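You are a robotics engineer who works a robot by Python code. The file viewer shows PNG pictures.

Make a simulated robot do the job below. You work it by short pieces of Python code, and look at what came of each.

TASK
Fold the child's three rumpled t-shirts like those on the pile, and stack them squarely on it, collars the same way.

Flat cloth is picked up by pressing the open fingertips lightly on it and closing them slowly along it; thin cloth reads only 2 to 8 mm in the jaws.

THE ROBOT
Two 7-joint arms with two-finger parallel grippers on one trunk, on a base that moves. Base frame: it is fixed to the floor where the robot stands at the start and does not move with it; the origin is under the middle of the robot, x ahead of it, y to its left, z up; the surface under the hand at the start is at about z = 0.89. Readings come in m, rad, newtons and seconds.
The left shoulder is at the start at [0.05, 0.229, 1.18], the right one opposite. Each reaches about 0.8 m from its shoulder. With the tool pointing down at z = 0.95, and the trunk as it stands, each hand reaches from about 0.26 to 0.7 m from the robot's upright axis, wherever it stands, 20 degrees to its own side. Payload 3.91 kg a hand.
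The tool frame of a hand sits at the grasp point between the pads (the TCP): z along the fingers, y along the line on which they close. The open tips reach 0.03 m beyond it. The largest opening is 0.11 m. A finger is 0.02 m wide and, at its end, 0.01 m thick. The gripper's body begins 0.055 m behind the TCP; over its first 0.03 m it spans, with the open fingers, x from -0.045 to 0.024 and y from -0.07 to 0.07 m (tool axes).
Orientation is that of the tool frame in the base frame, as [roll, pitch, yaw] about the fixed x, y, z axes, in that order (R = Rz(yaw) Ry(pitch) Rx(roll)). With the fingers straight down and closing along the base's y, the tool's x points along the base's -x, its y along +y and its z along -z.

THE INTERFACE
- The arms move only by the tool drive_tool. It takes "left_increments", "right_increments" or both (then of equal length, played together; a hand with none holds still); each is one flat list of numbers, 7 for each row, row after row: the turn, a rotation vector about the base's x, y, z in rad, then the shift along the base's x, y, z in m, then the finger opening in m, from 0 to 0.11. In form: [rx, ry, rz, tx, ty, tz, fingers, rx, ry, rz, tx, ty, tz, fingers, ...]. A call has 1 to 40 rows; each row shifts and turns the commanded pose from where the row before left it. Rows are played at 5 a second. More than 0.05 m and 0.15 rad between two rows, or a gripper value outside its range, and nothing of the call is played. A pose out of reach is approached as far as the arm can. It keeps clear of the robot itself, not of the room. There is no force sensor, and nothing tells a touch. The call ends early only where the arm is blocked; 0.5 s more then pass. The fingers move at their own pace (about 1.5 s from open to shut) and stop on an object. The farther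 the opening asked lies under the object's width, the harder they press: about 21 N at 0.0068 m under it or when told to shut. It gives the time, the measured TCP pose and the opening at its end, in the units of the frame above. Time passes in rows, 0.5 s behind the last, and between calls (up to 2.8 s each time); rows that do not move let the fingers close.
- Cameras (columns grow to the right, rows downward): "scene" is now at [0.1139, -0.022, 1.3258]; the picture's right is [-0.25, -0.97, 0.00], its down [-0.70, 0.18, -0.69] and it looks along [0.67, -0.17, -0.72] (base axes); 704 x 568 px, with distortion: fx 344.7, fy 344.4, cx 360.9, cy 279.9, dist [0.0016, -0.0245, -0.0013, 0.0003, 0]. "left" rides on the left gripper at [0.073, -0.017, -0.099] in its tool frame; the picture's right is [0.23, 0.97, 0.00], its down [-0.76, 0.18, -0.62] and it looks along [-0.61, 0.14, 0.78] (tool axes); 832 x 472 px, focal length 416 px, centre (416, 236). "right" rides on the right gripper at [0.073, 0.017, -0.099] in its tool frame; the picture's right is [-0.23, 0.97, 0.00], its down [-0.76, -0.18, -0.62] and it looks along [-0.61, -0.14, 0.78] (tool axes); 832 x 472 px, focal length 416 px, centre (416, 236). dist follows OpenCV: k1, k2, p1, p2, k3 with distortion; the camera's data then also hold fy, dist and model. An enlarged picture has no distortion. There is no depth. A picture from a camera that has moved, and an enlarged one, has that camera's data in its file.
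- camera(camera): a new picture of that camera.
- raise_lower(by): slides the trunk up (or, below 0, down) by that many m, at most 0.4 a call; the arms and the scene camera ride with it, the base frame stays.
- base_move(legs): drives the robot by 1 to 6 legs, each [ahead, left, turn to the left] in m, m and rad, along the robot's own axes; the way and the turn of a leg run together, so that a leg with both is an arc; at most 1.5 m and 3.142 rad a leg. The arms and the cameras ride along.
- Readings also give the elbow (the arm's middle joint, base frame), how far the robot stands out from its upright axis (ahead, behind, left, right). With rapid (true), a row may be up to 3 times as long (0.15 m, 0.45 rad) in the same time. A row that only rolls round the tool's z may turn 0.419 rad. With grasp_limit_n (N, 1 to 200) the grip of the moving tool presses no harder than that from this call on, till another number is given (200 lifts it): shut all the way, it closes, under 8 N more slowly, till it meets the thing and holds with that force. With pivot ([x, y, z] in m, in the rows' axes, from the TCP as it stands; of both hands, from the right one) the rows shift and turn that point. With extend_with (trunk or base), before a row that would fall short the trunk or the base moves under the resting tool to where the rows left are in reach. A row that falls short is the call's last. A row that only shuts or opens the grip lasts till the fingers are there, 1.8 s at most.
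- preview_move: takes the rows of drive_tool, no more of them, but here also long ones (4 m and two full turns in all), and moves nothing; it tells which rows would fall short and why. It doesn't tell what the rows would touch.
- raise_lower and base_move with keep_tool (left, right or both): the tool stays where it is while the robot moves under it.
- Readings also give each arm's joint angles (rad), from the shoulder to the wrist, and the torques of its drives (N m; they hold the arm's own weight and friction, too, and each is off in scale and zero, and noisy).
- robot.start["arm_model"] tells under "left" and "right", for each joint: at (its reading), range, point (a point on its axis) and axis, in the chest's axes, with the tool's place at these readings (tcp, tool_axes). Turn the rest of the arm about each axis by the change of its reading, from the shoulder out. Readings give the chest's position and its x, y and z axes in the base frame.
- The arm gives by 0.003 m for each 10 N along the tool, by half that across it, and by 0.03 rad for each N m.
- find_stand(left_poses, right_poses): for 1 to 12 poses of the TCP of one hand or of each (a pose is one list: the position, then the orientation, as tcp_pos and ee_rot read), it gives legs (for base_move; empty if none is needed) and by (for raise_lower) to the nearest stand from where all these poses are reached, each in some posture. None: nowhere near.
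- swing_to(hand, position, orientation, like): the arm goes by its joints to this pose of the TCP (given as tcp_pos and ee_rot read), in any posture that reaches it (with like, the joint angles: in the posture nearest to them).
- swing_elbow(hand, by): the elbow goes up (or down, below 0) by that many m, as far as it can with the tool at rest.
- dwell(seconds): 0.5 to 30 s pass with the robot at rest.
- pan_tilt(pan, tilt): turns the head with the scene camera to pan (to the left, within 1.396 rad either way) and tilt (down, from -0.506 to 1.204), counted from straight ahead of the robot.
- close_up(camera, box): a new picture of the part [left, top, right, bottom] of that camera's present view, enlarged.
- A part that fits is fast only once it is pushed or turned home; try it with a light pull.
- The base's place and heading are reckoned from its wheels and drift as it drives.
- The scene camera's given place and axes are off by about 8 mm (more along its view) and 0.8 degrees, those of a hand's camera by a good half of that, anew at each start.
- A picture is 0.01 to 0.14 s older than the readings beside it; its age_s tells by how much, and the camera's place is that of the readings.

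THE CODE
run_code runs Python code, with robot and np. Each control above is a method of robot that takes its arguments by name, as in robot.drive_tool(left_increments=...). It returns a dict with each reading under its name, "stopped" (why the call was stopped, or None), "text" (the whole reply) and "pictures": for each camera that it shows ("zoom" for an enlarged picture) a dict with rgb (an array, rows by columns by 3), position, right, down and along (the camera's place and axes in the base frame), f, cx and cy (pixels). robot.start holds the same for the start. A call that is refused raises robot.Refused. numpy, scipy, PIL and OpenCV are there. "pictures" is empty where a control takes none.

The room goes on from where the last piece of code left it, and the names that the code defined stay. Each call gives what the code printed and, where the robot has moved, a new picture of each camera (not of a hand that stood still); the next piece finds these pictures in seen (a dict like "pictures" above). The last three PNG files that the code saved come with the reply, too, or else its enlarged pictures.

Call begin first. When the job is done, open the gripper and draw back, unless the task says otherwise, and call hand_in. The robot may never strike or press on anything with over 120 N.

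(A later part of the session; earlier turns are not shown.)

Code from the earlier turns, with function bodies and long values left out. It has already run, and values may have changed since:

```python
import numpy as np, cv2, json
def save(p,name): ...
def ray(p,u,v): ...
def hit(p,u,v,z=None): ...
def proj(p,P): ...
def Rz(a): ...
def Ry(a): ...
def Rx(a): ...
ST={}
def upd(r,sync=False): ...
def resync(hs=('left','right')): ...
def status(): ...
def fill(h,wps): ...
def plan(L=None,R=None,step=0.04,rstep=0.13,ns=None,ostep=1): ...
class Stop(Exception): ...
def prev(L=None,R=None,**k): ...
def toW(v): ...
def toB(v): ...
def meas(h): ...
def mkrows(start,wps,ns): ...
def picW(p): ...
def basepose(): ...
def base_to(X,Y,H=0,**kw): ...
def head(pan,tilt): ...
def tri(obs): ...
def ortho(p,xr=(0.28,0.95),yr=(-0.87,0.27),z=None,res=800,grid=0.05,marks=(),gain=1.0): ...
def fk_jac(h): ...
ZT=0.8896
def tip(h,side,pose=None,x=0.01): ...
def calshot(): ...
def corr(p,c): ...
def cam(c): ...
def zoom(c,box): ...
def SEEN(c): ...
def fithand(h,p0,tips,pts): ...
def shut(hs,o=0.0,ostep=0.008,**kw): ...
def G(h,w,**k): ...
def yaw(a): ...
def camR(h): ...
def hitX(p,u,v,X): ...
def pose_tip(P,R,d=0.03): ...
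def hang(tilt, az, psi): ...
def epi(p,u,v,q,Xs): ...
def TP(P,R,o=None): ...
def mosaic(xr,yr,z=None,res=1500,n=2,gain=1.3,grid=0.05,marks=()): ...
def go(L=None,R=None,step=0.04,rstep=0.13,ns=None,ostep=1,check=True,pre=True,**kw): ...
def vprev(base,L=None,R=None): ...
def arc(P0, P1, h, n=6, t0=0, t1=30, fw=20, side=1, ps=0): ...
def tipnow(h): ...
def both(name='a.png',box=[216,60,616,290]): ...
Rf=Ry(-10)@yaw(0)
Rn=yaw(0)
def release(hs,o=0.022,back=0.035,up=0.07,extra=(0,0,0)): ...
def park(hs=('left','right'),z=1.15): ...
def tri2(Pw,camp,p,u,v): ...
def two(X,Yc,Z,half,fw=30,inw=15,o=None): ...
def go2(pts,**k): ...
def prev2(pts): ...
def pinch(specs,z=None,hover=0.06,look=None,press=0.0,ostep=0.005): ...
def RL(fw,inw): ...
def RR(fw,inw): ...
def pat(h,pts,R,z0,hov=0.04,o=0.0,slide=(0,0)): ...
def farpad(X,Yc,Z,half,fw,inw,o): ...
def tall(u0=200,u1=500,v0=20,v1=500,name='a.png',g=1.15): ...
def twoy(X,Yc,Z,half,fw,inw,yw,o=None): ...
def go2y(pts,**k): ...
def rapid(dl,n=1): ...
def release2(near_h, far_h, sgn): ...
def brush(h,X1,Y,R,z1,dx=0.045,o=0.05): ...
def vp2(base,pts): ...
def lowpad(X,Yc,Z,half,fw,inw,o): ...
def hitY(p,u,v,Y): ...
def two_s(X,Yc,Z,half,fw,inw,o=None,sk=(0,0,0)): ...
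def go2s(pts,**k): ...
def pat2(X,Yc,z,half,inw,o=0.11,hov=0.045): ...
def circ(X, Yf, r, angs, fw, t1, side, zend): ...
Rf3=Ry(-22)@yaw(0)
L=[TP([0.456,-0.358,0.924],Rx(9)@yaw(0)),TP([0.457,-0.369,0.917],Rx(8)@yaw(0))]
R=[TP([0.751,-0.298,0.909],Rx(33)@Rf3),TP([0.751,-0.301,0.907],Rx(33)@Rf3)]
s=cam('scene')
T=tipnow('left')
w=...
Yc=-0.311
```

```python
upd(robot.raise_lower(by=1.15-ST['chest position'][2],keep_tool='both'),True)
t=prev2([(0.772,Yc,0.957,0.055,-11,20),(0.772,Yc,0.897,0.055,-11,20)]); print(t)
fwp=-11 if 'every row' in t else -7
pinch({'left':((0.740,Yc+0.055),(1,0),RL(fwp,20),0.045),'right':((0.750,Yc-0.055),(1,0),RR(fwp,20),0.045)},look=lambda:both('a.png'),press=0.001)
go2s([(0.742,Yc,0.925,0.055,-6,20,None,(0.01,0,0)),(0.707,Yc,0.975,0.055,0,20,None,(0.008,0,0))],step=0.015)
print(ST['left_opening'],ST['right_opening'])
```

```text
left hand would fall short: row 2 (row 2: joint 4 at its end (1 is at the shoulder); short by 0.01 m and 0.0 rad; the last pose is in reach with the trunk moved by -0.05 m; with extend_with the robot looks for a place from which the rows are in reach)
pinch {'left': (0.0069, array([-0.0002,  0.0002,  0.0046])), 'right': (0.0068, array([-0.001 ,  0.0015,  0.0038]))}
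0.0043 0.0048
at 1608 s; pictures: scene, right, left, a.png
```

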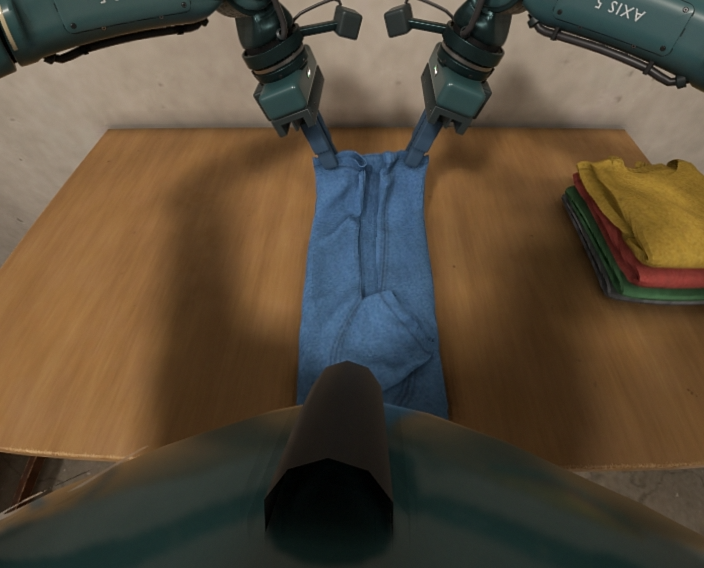

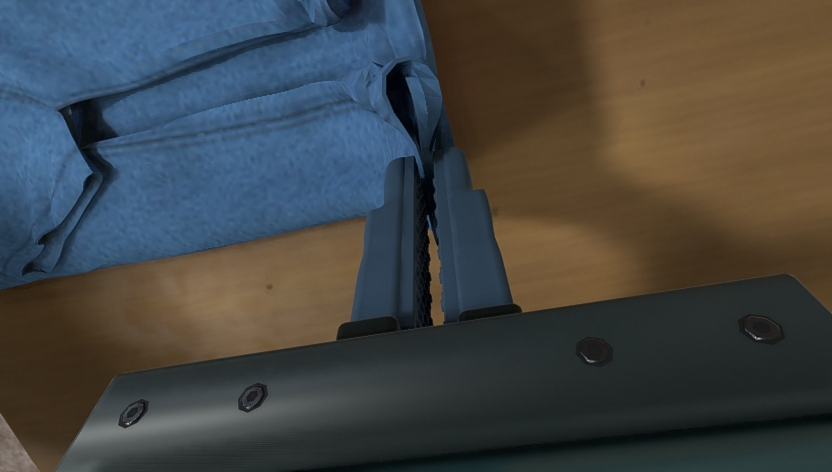

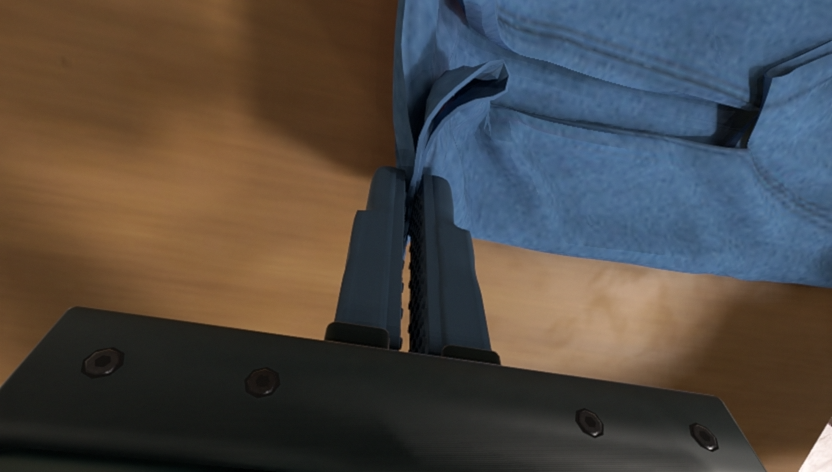

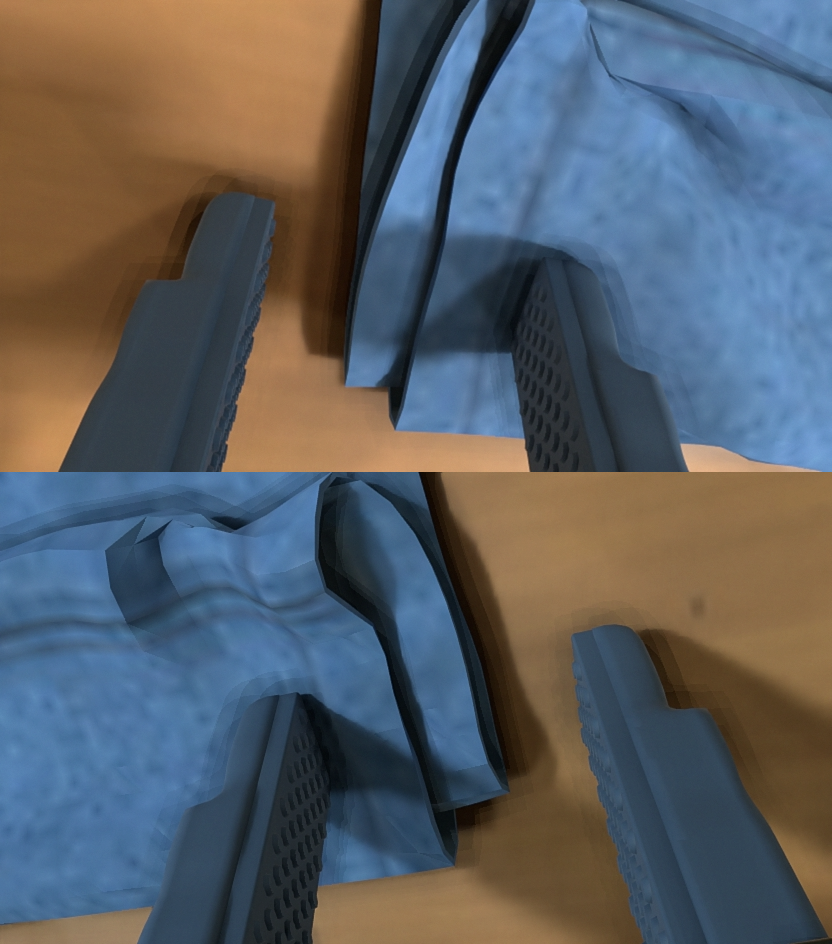

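```python
upd(robot.raise_lower(by=1.21-ST['chest position'][2],keep_tool='both'),True)
go2s([(0.647,Yc,1.025,0.056,3,20,None,(0.004,0,0.004)),(0.567,Yc,1.04,0.056,10,20,None,(0,0,0.006))],step=0.02)
base_to(-0.09,Yc,0,keep_tool='both')
upd(robot.raise_lower(by=1.26-ST['chest position'][2],keep_tool='both'),True); head(0,0.92)
sk=(-0.005,0,0)
go2s([(0.487,Yc,1.02,0.056,20,20,None,(-0.003,0,0.004)),(0.432,Yc-0.001,0.98,0.056,30,20,None,sk),(0.402,Yc-0.002,0.95,0.056,38,20,None,sk),(0.387,Yc-0.002,0.93,0.056,39,20,None,sk),(0.380,Yc-0.002,0.912,0.056,39,20,None,sk)],step=[0.02,0.02,0.015,0.01,0.01])
s=cam('scene'); z1=zoom('scene',[290,180,440,330]); 
save(ortho([s,z1],(0.30,0.65),(-0.47,-0.16),z=ZT+0.012,res=2000,gain=1.5),'m.png')
```

```text
base [-0.0874 -0.3089 -0.0842] None
at 1625 s; pictures: scene, right, left, m.png
```

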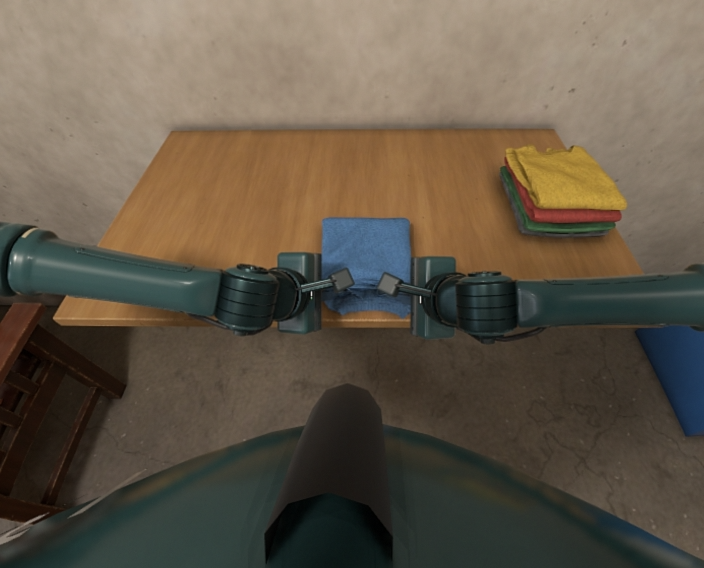

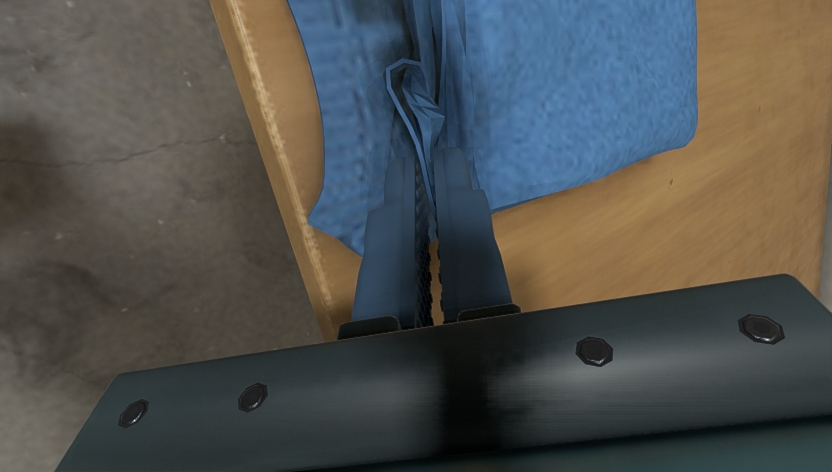

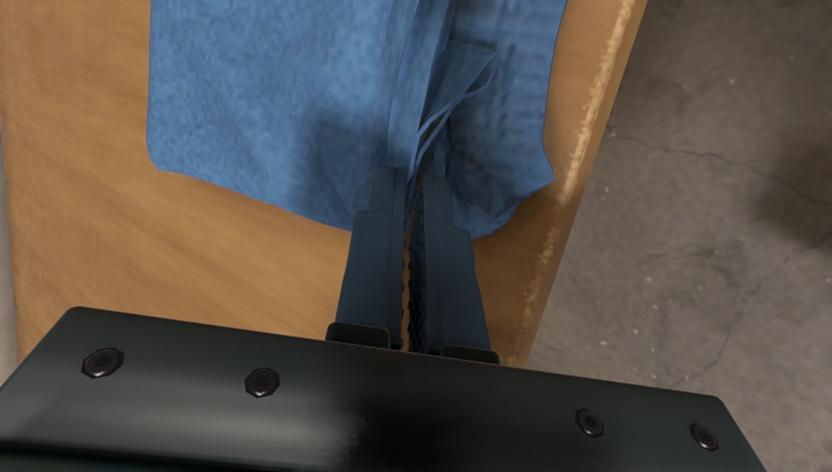

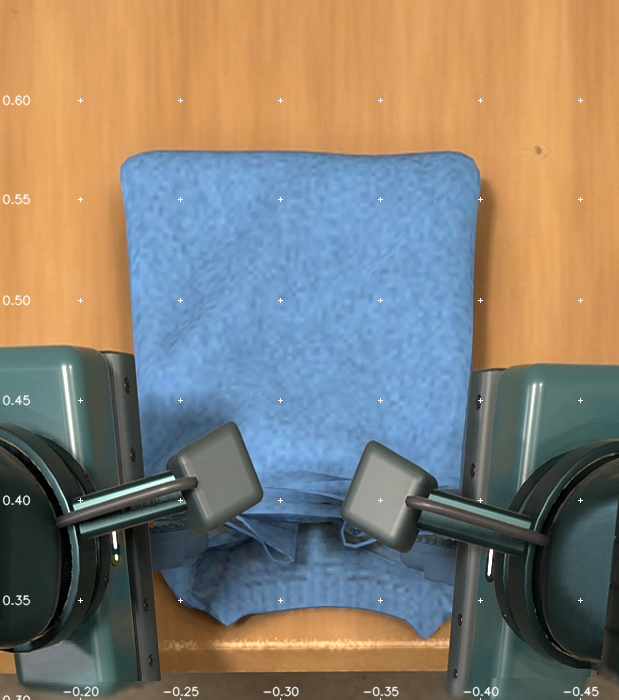

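```python
Y2=Yc-0.002
go2s([(0.380,Y2,0.916,0.056,39,20,0.018,sk),(0.380,Y2,0.916,0.056,39,20,0.018,sk),(0.355,Y2,0.919,0.056,37,20,0.018,sk),(0.338,Y2,0.93,0.056,32,20,0.018,sk),(0.345,Y2,0.99,0.07,15,20,0.04,sk)],ns=[3,1,5,3,3])
both('a.png',[116,0,716,340])
go2([(0.36,Yc,1.05,0.16,10,20,0.04)])
s=cam('scene'); z1=zoom('scene',[290,185,440,335]); 
save(ortho([s,z1],(0.30,0.65),(-0.47,-0.16),z=ZT+0.012,res=2000,gain=1.5),'m.png')
```

```text
at 1630 s; pictures: scene, right, left, a.png, m.png
```

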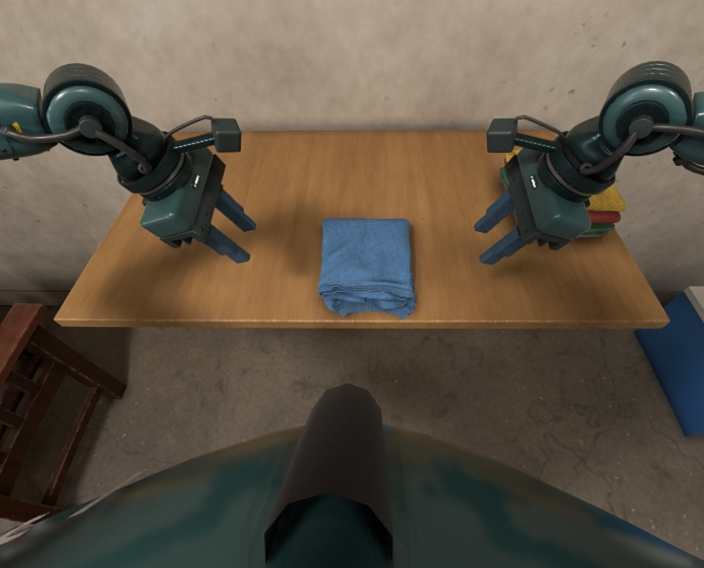

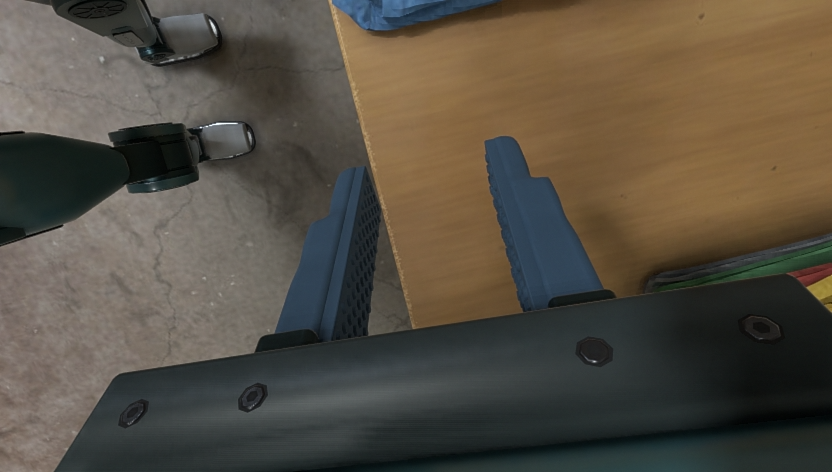

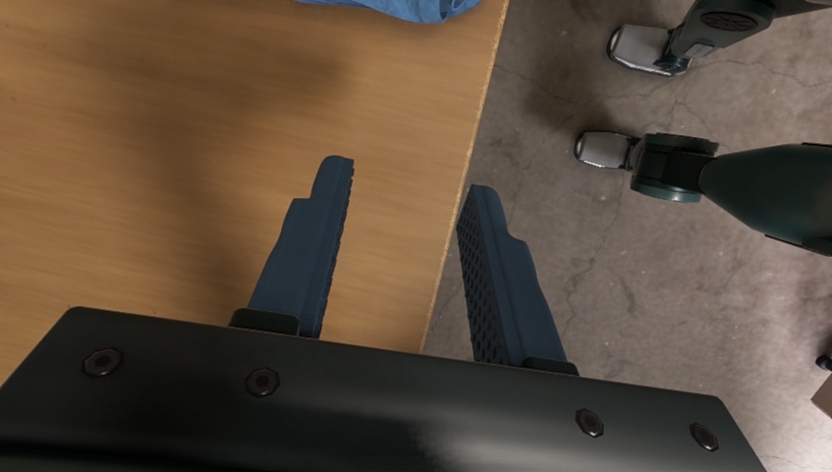

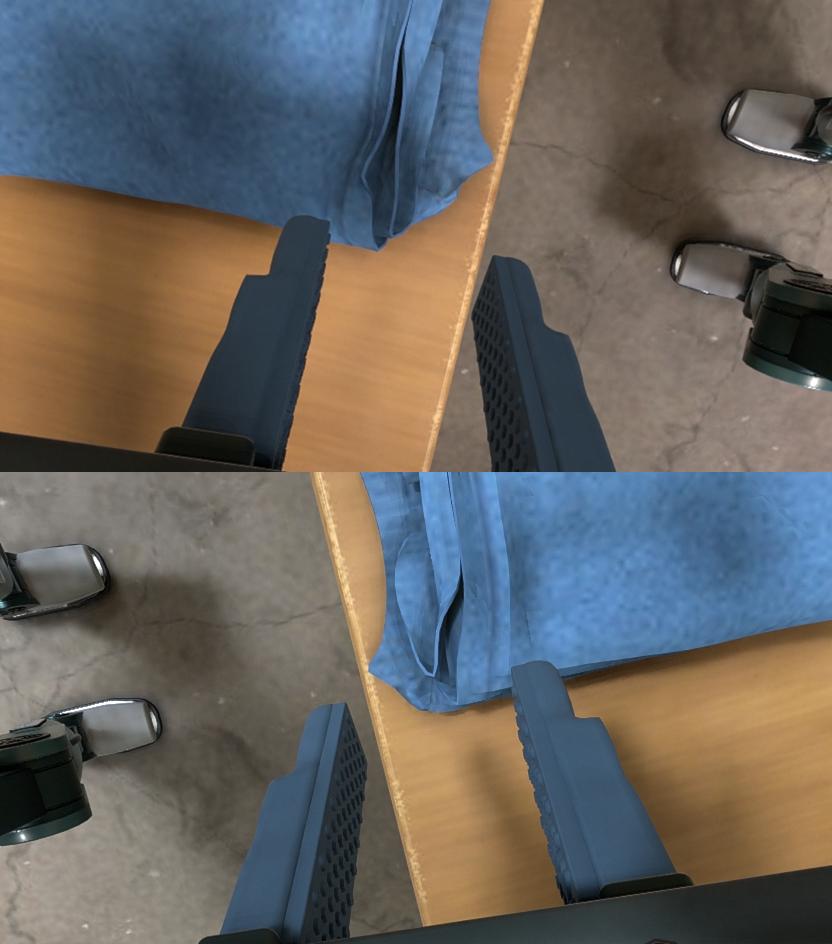

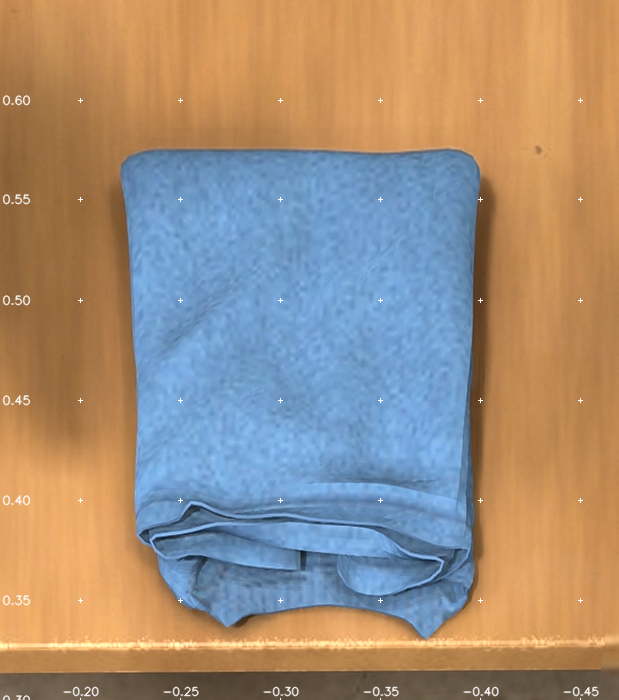

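```python
go2([(0.42,Yc,0.98,0.056,0,22,0.0),(0.415,Yc,ZT+0.034,0.056,0,22,0.0),(0.385,Yc,ZT+0.028,0.056,0,22,0.0),(0.377,Yc,ZT+0.013,0.056,0,22,0.0),(0.377,Yc,ZT+0.013,0.056,0,22,0.0),(0.377,Yc,0.97,0.056,0,22,0.0)],ns=[0,3,5,4,1,3])
s=cam('scene'); z1=zoom('scene',[290,185,440,335]); save(ortho([s,z1],(0.30,0.65),(-0.47,-0.16),z=ZT+0.012,res=2000,gain=1.5),'a.png')
go2([(0.475,Yc,0.97,0.056,0,20,0.11),(0.475,Yc,0.93,0.056,0,20,0.11),(0.475,Yc,ZT+0.0135,0.056,0,20,0.11)],step=[0.04,0.02,0.005])
go2([(0.412,Yc,ZT+0.0135,0.056,0,20,0.11)],step=0.004)
go2([(0.412,Yc,0.96,0.056,0,20,0.11),(0.36,Yc,1.03,0.16,15,28,0.09)],step=[0.015,0.04])
s=cam('scene'); z1=zoom('scene',[290,210,440,360]); 
save(ortho([s,z1],(0.24,0.57),(-0.47,-0.16),z=ZT+0.004,res=2000,gain=1.5),'m.png')
```

```text
at 1643 s; pictures: scene, right, left, a.png, m.png
```

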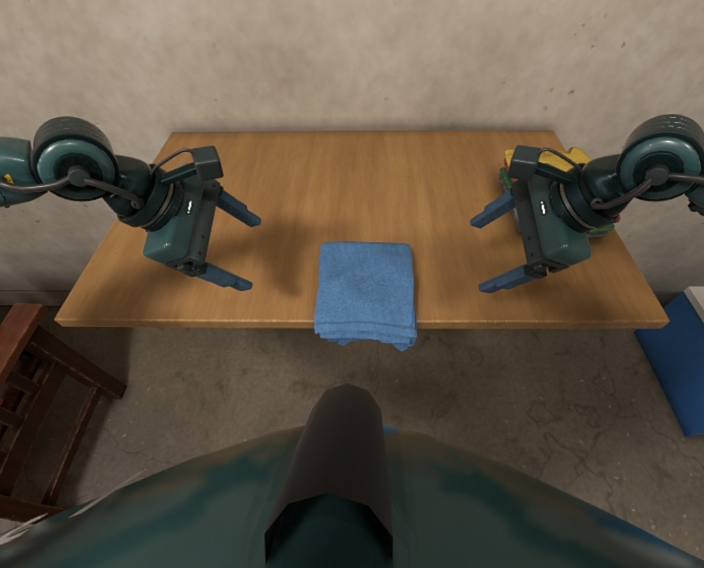

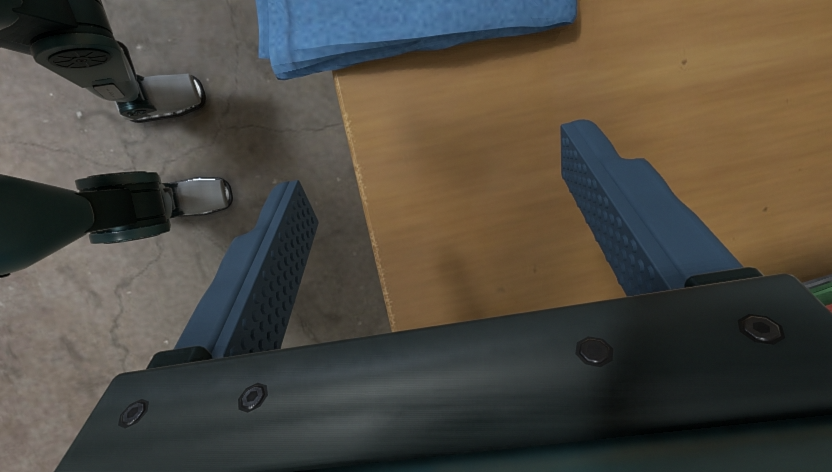

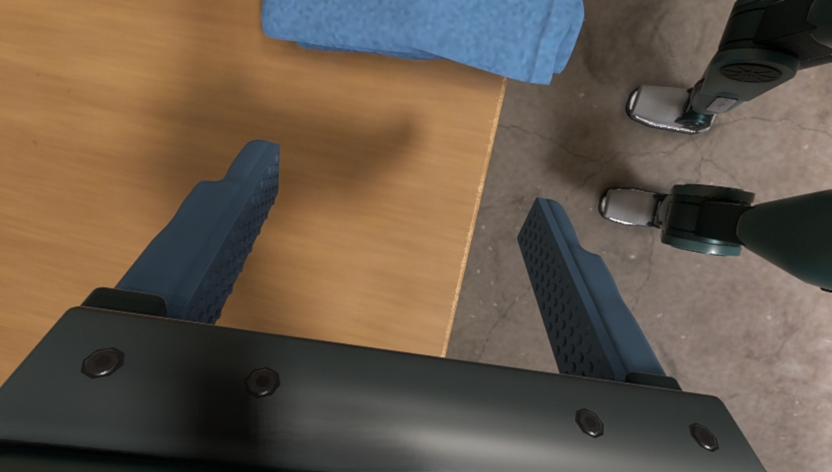

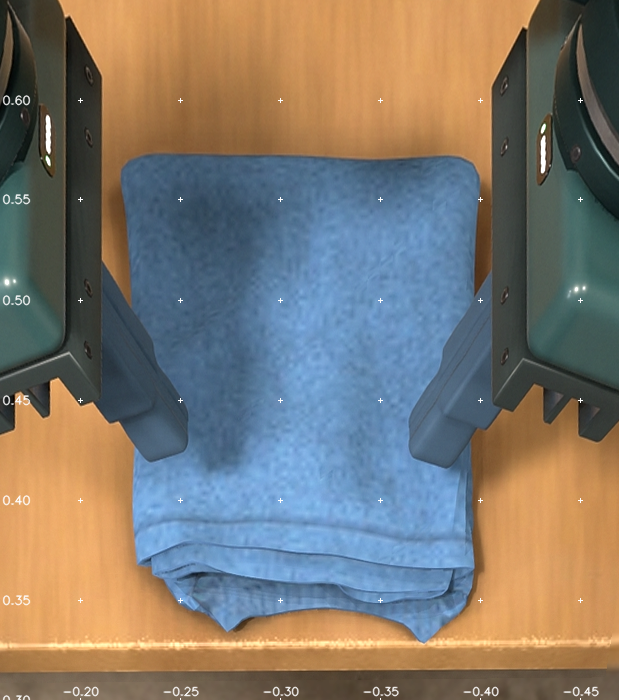

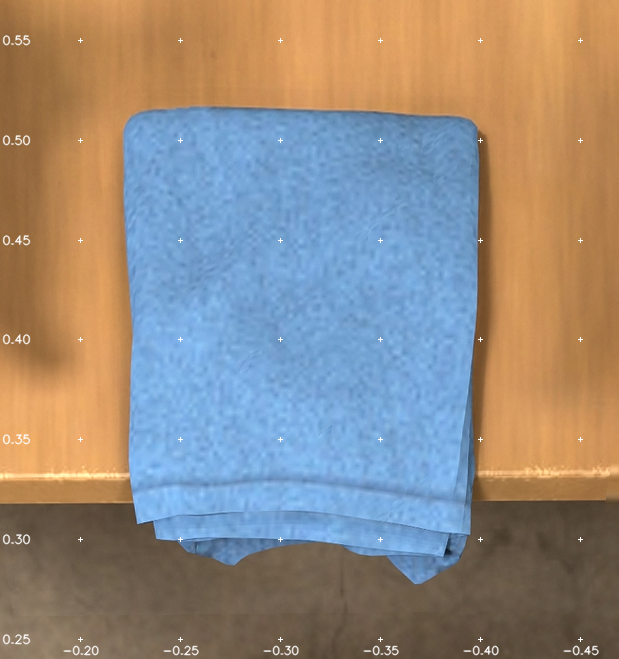

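```python
go2([(0.415,Yc,0.97,0.056,0,20,0.11),(0.415,Yc,0.93,0.056,0,20,0.11),(0.415,Yc,ZT+0.0135,0.056,0,20,0.11)],step=[0.04,0.02,0.005])
go2([(0.402,Yc,ZT+0.0135,0.056,0,20,0.11)],step=0.003)
go2([(0.402,Yc,0.96,0.056,0,20,0.11),(0.36,Yc,1.03,0.16,15,28,0.09)],step=[0.015,0.04])
base_to(-0.22,Yc,0); upd(robot.raise_lower(by=1.22-ST['chest position'][2]),True); head(0,0.85)
pts=[(0.26,Yc,1.0,0.12,40,42,0.11),(0.25,Yc,0.93,0.12,65,42,0.11),lowpad(0.25,Yc,ZT-0.06,0.11,75,42,0.11)]
go2(pts,step=[0.04,0.03,0.02]); status()
pl=cam('left'); pr=cam('right')
z1=zoom('scene',[300,205,430,310]); save(np.clip(z1['rgb']*1.5,0,255).astype(np.uint8),'a.png')
```

```text
base [-0.2191 -0.3154 -0.1988] None
left p [ 0.2428 -0.1822  0.8881] err [ 0.0001 -0.0012 -0.0004] rerr 0.004 open 0.11 q [ 0.18  0.81 -0.81  1.82 -2.88 -0.02 -0.96] elb [-0.1   0.14  1.  ]
right p [ 0.2424 -0.4409  0.8878] err [-0.0003  0.0002 -0.0007] rerr 0.002 open 0.1098 q [ 0.18  0.81 -0.81  1.82 -2.88 -0.02 -0.96] elb [-0.19 -0.74  1.  ]
t 1656.9 base [-0.2501, -0.2917, -0.104] chest [-0.2489, -0.2883, 1.223]
at 1657 s; pictures: scene, right, left, a.png
```

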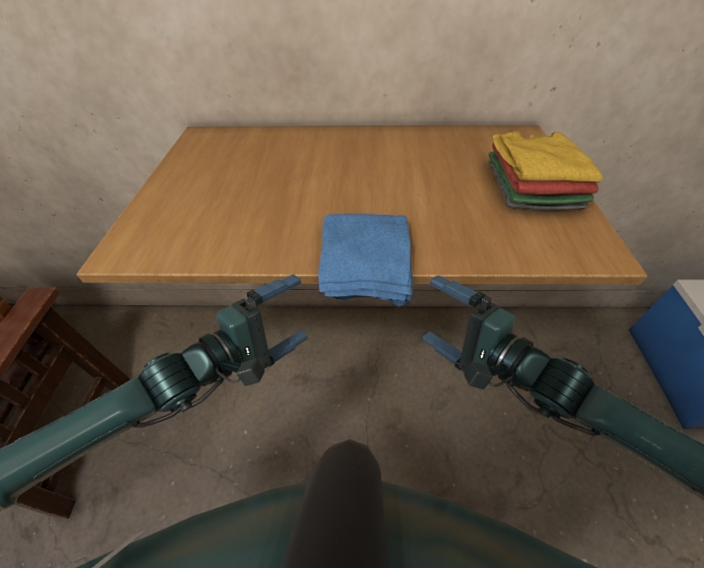

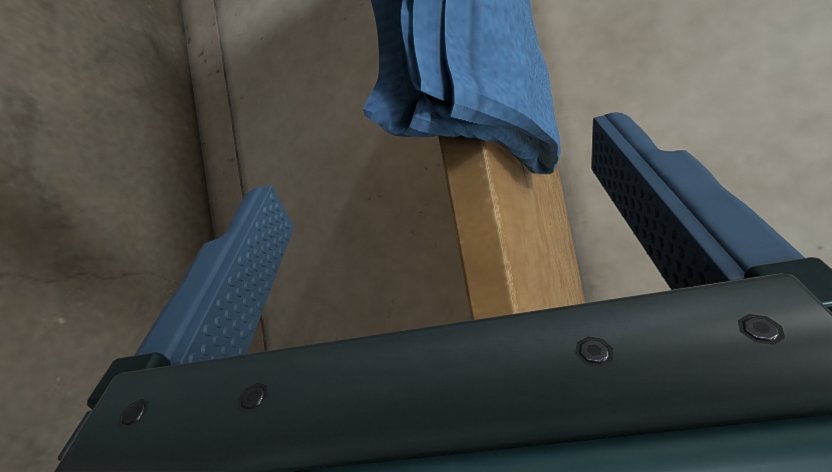

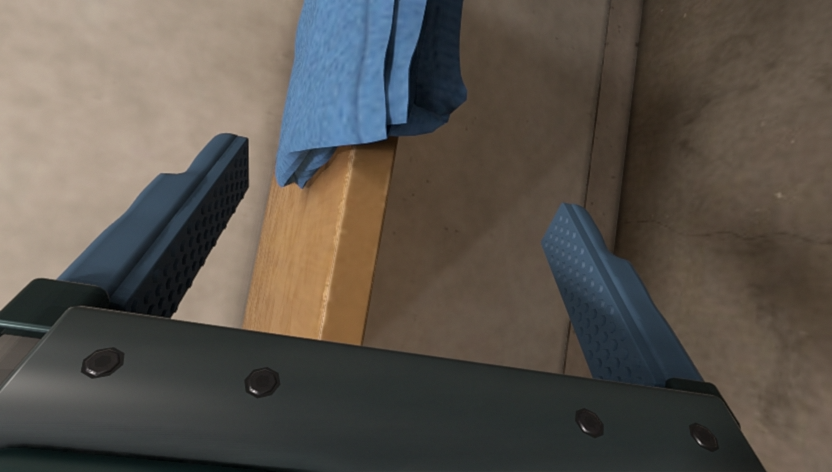

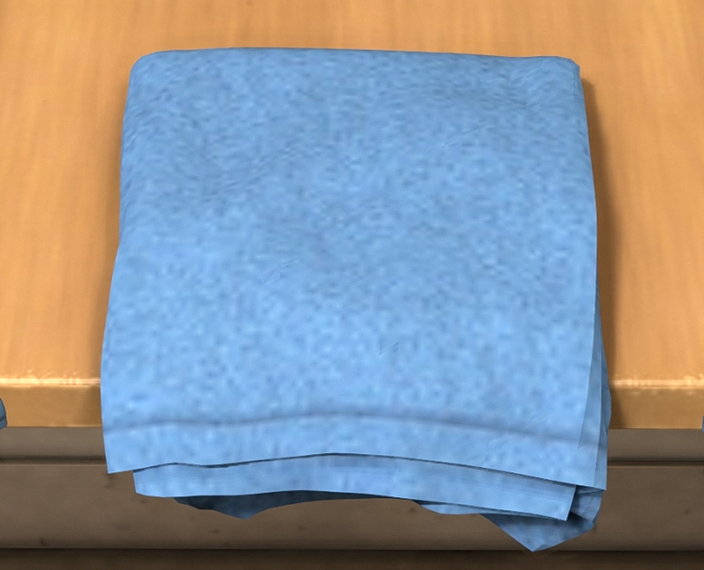

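```python
for n,(p,a,b) in {'Lpeak':(pl,(466,97),(246,518)),'Ltop':(pl,(387,137),(107,473)),'Lflap':(pl,(407,124),(137,493)),'Lsh':(pl,(436,131),(190,505)),'Rpeak':(pr,(363,110),(535,551)),'Rtop':(pr,(451,114),(590,486)),'Rsh':(pr,(395,134),(592,528))}.items():
    P,e=tri([(p,*a),(z1,*b)]); print(n,(P-[0,Yc,ZT]).round(3),e)
print('table',hitX(pl,367,300,0.333)-[0,0,ZT],hitX(pr,468,280,0.333)-[0,0,ZT])
print('edge X',hit(z1,30,381),hit(z1,660,385))
```

```text
Lpeak [ 0.317  0.038 -0.052] [0.0009, 0.0009]
Ltop [ 0.298  0.08  -0.006] [0.0012, 0.0012]
Lflap [ 0.297  0.071 -0.014] [0.0003, 0.0003]
Lsh [ 0.315  0.059 -0.039] [0.0037, 0.0037]
Rpeak [ 0.299 -0.063 -0.047] [0.0001, 0.0001]
Rtop [ 0.295 -0.078 -0.005] [0.0011, 0.0011]
Rsh [ 0.296 -0.08  -0.031] [0.0006, 0.0006]
table [ 0.333  -0.159  -0.0227] [ 0.333  -0.4615 -0.0215]
edge X [ 0.3336 -0.2011  0.8896] [ 0.334  -0.4144  0.8896]
at 1657 s; pictures: none, as the robot has not moved
```

```python
Y2=Yc-0.002
def bodyclear(pt):
    out=[]
    for p,R,o in two(*pt):
        G_=np.array([[x,y,z] for x in (-0.045,0.024) for y in np.linspace(-0.07,0.07,57) for z in (-0.055,-0.085)])
        Wp=p+G_@R.T; m_=(Wp[:,2]>ZT-0.026)&(Wp[:,2]<ZT+0.003)
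        out.append(round(0.333-Wp[m_,0].max(),4) if m_.any() else None)
    return out
P1=[lowpad(0.27,Y2,ZT-0.075,0.11,92,42,0.11),lowpad(0.345,Y2,ZT-0.075,0.075,102,42,0.11),lowpad(0.35,Y2,ZT-0.072,0.055,102,42,0.11),lowpad(0.35,Y2,ZT-0.033,0.055,102,42,0.10)]
P2=[lowpad(0.322,Y2,ZT-0.032,0.055,102,42,0.09),lowpad(0.317,Y2,ZT-0.02,0.055,100,42,0.08),lowpad(0.314,Y2,ZT-0.003,0.055,95,42,0.06)]
print([bodyclear(p) for p in P1+P2])
base_to(-0.26,Yc,0,keep_tool='both')
if min(min(bodyclear(p)) for p in P1+P2)>0.004:
    go2(P1,step=[0.02,0.012,0.008,0.005]); status()
    both('a.png',[116,0,716,340])
    go2(P2,step=0.004); status()
    both('b.png',[116,0,716,340])
```

```text
[[np.float64(0.0979), np.float64(0.0979)], [np.float64(0.0323), np.float64(0.0323)], [np.float64(0.0268), np.float64(0.0268)], [np.float64(0.0185), np.float64(0.0185)], [np.float64(0.0465), np.float64(0.0465)], [np.float64(0.0486), np.float64(0.0486)], [np.float64(0.0502), np.float64(0.0502)]]
base [-0.2537 -0.3055 -0.0269] None
left p [ 0.3161 -0.2385  0.9008] err [-0.0017 -0.0006 -0.0001] rerr 0.006 open 0.0996 q [ 0.58  0.49 -1.11  1.23 -2.48 -0.51 -1.59] elb [-0.04  0.06  0.99]
right p [ 0.3184 -0.3883  0.9024] err [ 0.0006 -0.0002  0.0015] rerr 0.004 open 0.1001 q [ 0.59  0.52 -1.13  1.23 -2.48 -0.53 -1.56] elb [-0.11 -0.66  1.  ]
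t 1663.4 base [-0.2833, -0.2785, -0.101] chest [-0.2868, -0.2794, 1.2224]
left p [ 0.2864 -0.2373  0.917 ] err [-0.0028  0.0007  0.0025] rerr 0.004 open 0.0596 q [ 0.49  0.58 -1.03  1.48 -2.34 -0.3  -1.7 ] elb [-0.06  0.08  0.99]
right p [ 0.29   -0.3869  0.9166] err [0.0008 0.0011 0.0021] rerr 0.004 open 0.0599 q [ 0.5   0.6  -1.03  1.47 -2.39 -0.32 -1.63] elb [-0.14 -0.68  0.99]
t 1666.4 base [-0.2833, -0.2785, -0.101] chest [-0.2867, -0.2794, 1.2224]
at 1666 s; pictures: scene, right, left, a.png, b.png
```

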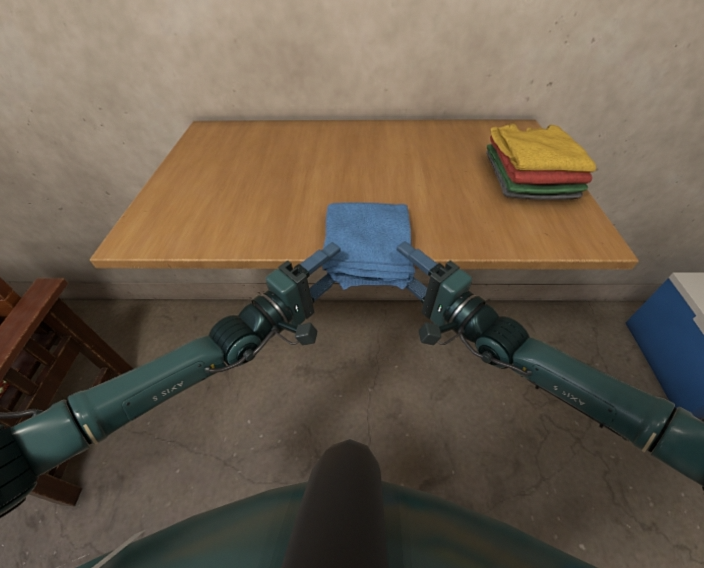

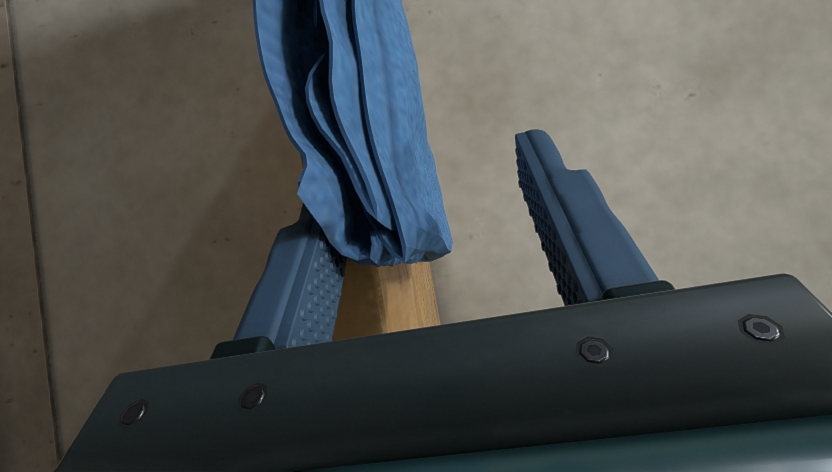

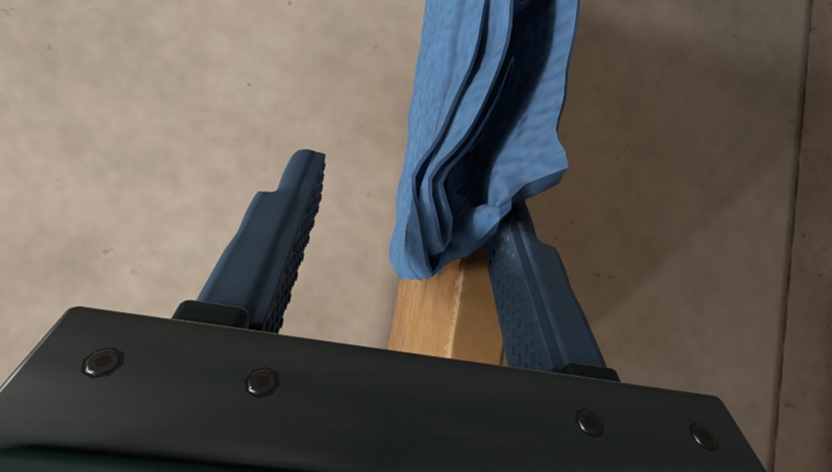

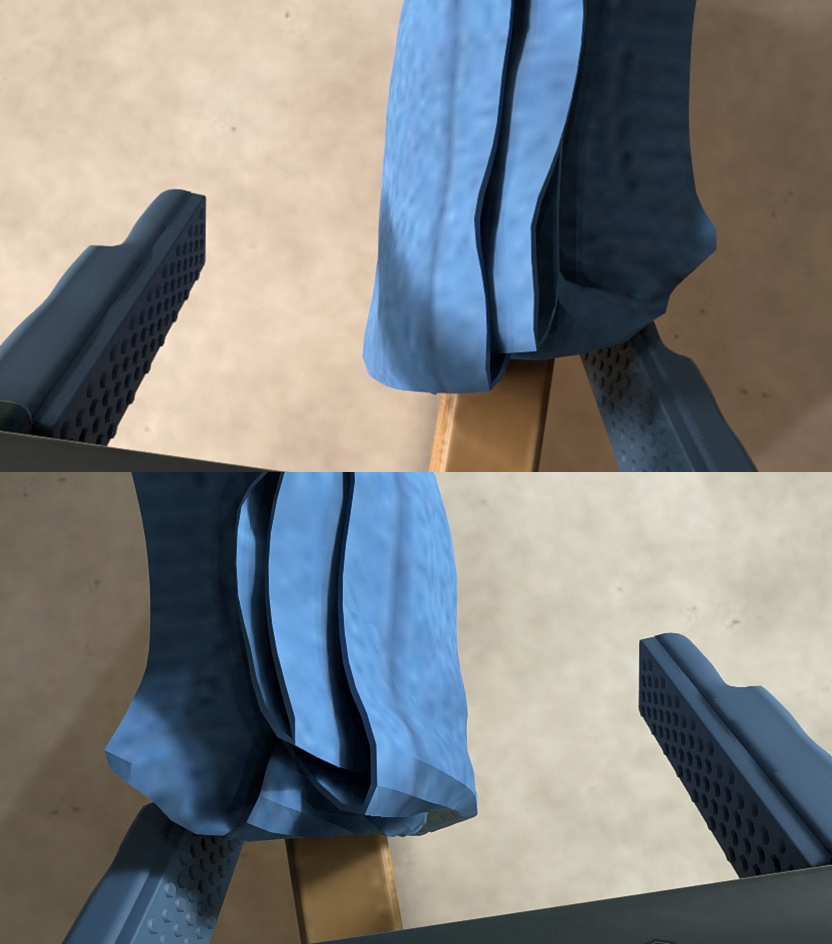

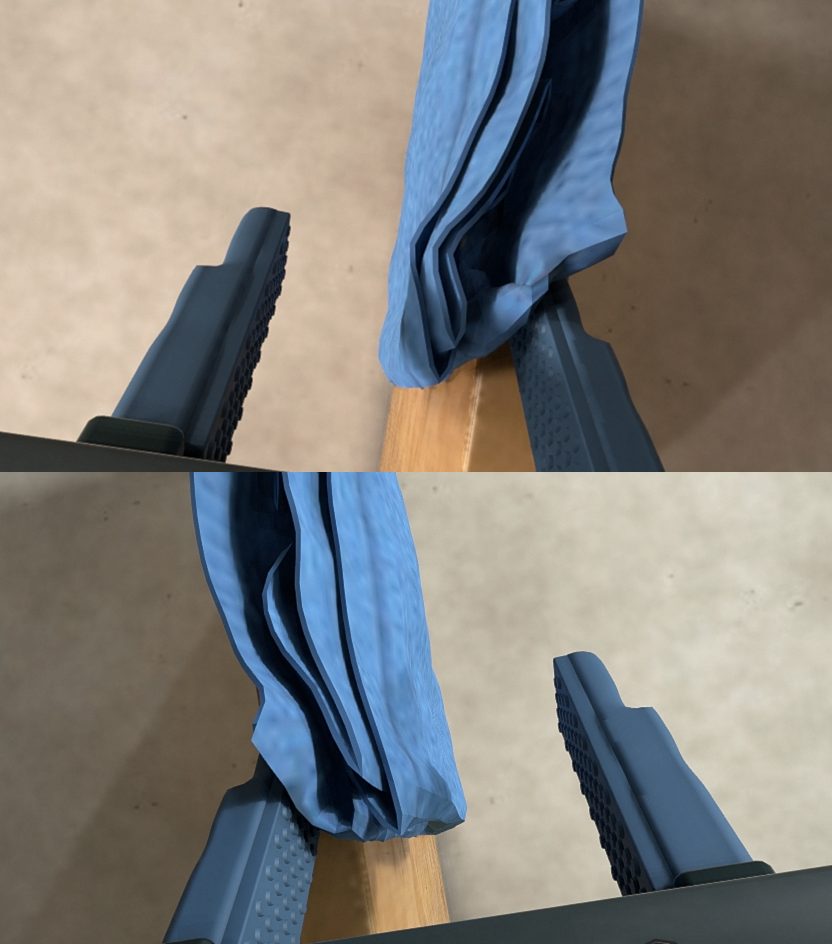

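```python
go2([lowpad(0.317,Y2,ZT-0.002,0.055,92,42,0.006),(0.317,Y2,ZT+0.001,0.055,92,42,0.0),(0.317,Y2,ZT+0.001,0.055,92,42,0.0)],ostep=0.005,ns=[0,1,2]); status()
both('b.png',[216,60,616,290])
z1=zoom('scene',[300,195,430,300]); save(np.clip(z1['rgb']*1.5,0,255).astype(np.uint8),'a.png')
```

```text
left p [ 0.2931 -0.2369  0.8914] err [-0.0017  0.001   0.0016] rerr 0.002 open 0.0082 q [ 0.52  0.56 -1.09  1.4  -2.34 -0.33 -1.64] elb [-0.05  0.08  0.99]
right p [ 0.2955 -0.3865  0.8905] err [0.0008 0.0016 0.0007] rerr 0.005 open 0.0081 q [ 0.52  0.58 -1.09  1.39 -2.39 -0.35 -1.57] elb [-0.13 -0.68  1.  ]
t 1674.9 base [-0.2833, -0.2785, -0.101] chest [-0.287, -0.2794, 1.2224]
at 1675 s; pictures: scene, right, left, b.png, a.png
```

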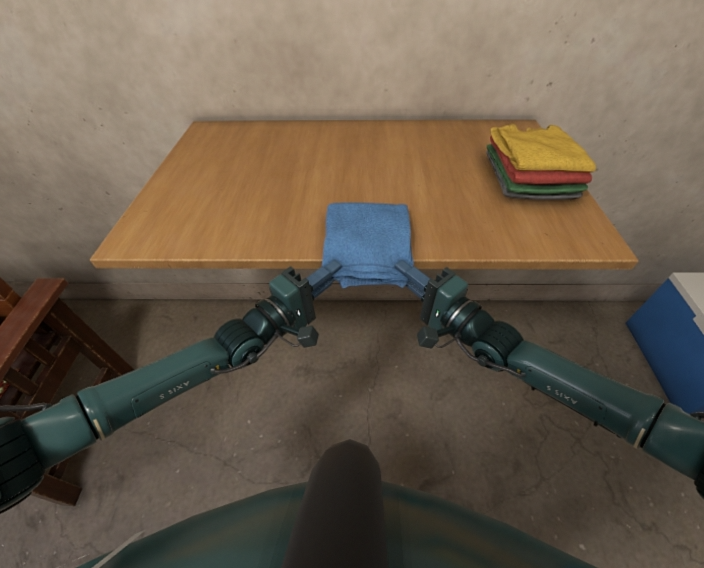

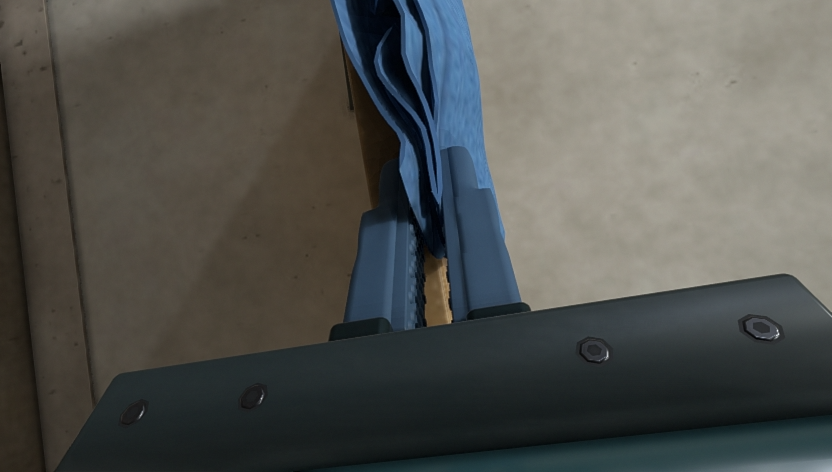

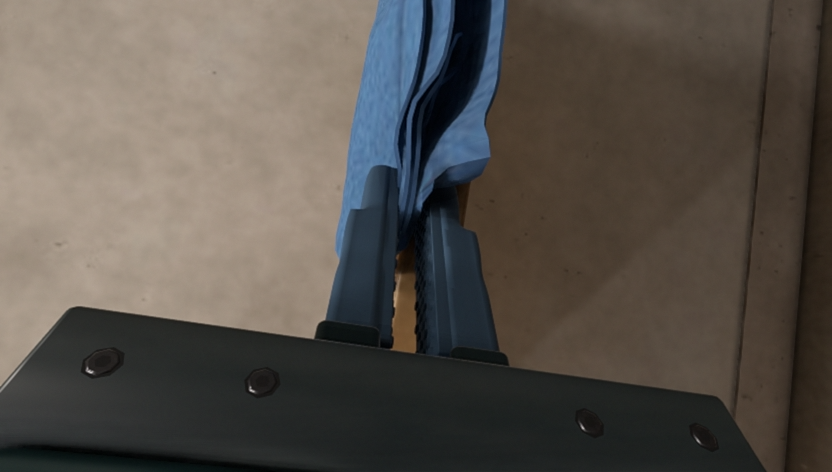

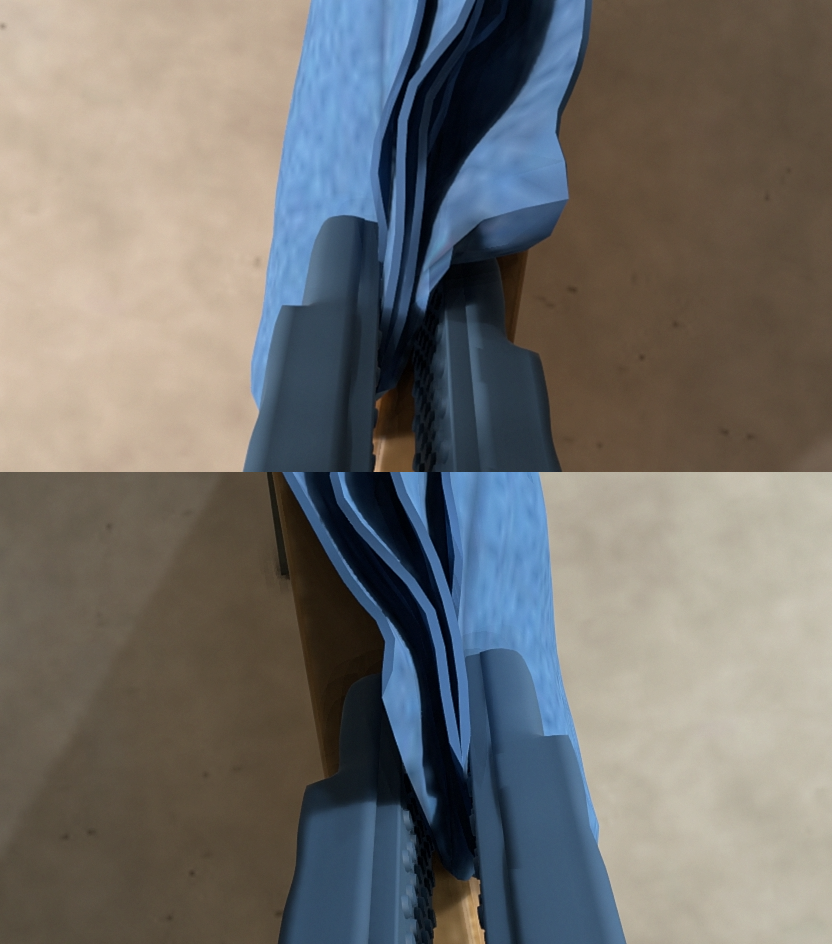

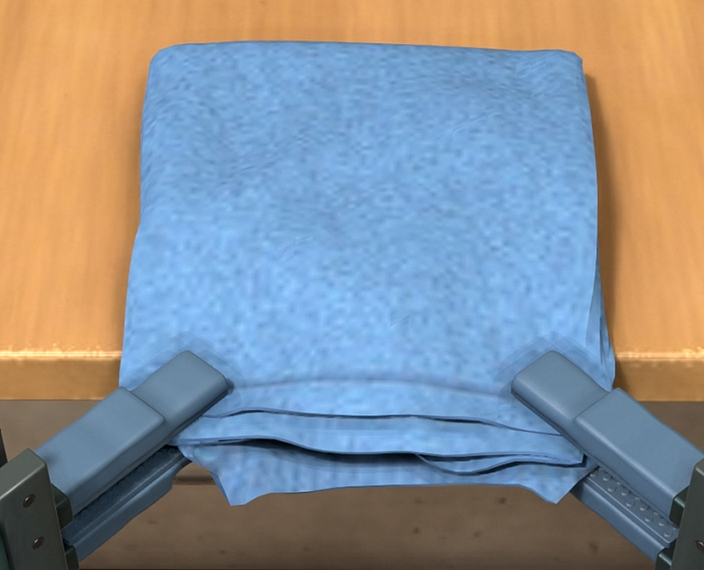

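```python
H=0.056
pts=[(0.314,Y2,0.915,H,84,42),(0.318,Y2,0.955,H,70,42),(0.352,Y2,1.02,H,42,42)]
go2(pts,step=0.012,rstep=0.08)
base_to(-0.14,Yc,0,keep_tool='both')
go2([(0.41,Y2,1.062,H,20,42),(0.43,Y2,1.13,H,2,42),(0.43,Y2,1.19,H,0,42)],step=0.015,rstep=0.08)
head(0,0.7); upd(robot.dwell(seconds=2)); status()
z1=zoom('scene',[270,120,470,290]); save(np.clip(z1['rgb']*1.5,0,255).astype(np.uint8),'a.png')
z2=zoom('scene',[470,190,620,300]); save(np.clip(z2['rgb']*1.3,0,255).astype(np.uint8),'b.png')
```

```text
base [-0.1432 -0.3124  0.0304] None
left p [ 0.4307 -0.2341  1.2121] err [ 0.0007  0.0029 -0.0002] rerr 0.004 open 0.0083 q [ 1.39  0.3  -0.65  1.11 -1.58  1.76 -0.79] elb [ 0.21 -0.02  1.18]
right p [ 0.43   -0.3896  1.2118] err [-0.     -0.0005 -0.0005] rerr 0.006 open 0.008 q [ 1.42  0.33 -0.72  1.11 -1.53  1.72 -0.79] elb [ 0.14 -0.65  1.19]
t 1688.9 base [-0.1737, -0.2965, -0.098] chest [-0.1736, -0.2961, 1.2199]
at 1689 s; pictures: scene, right, left, a.png, b.png
```

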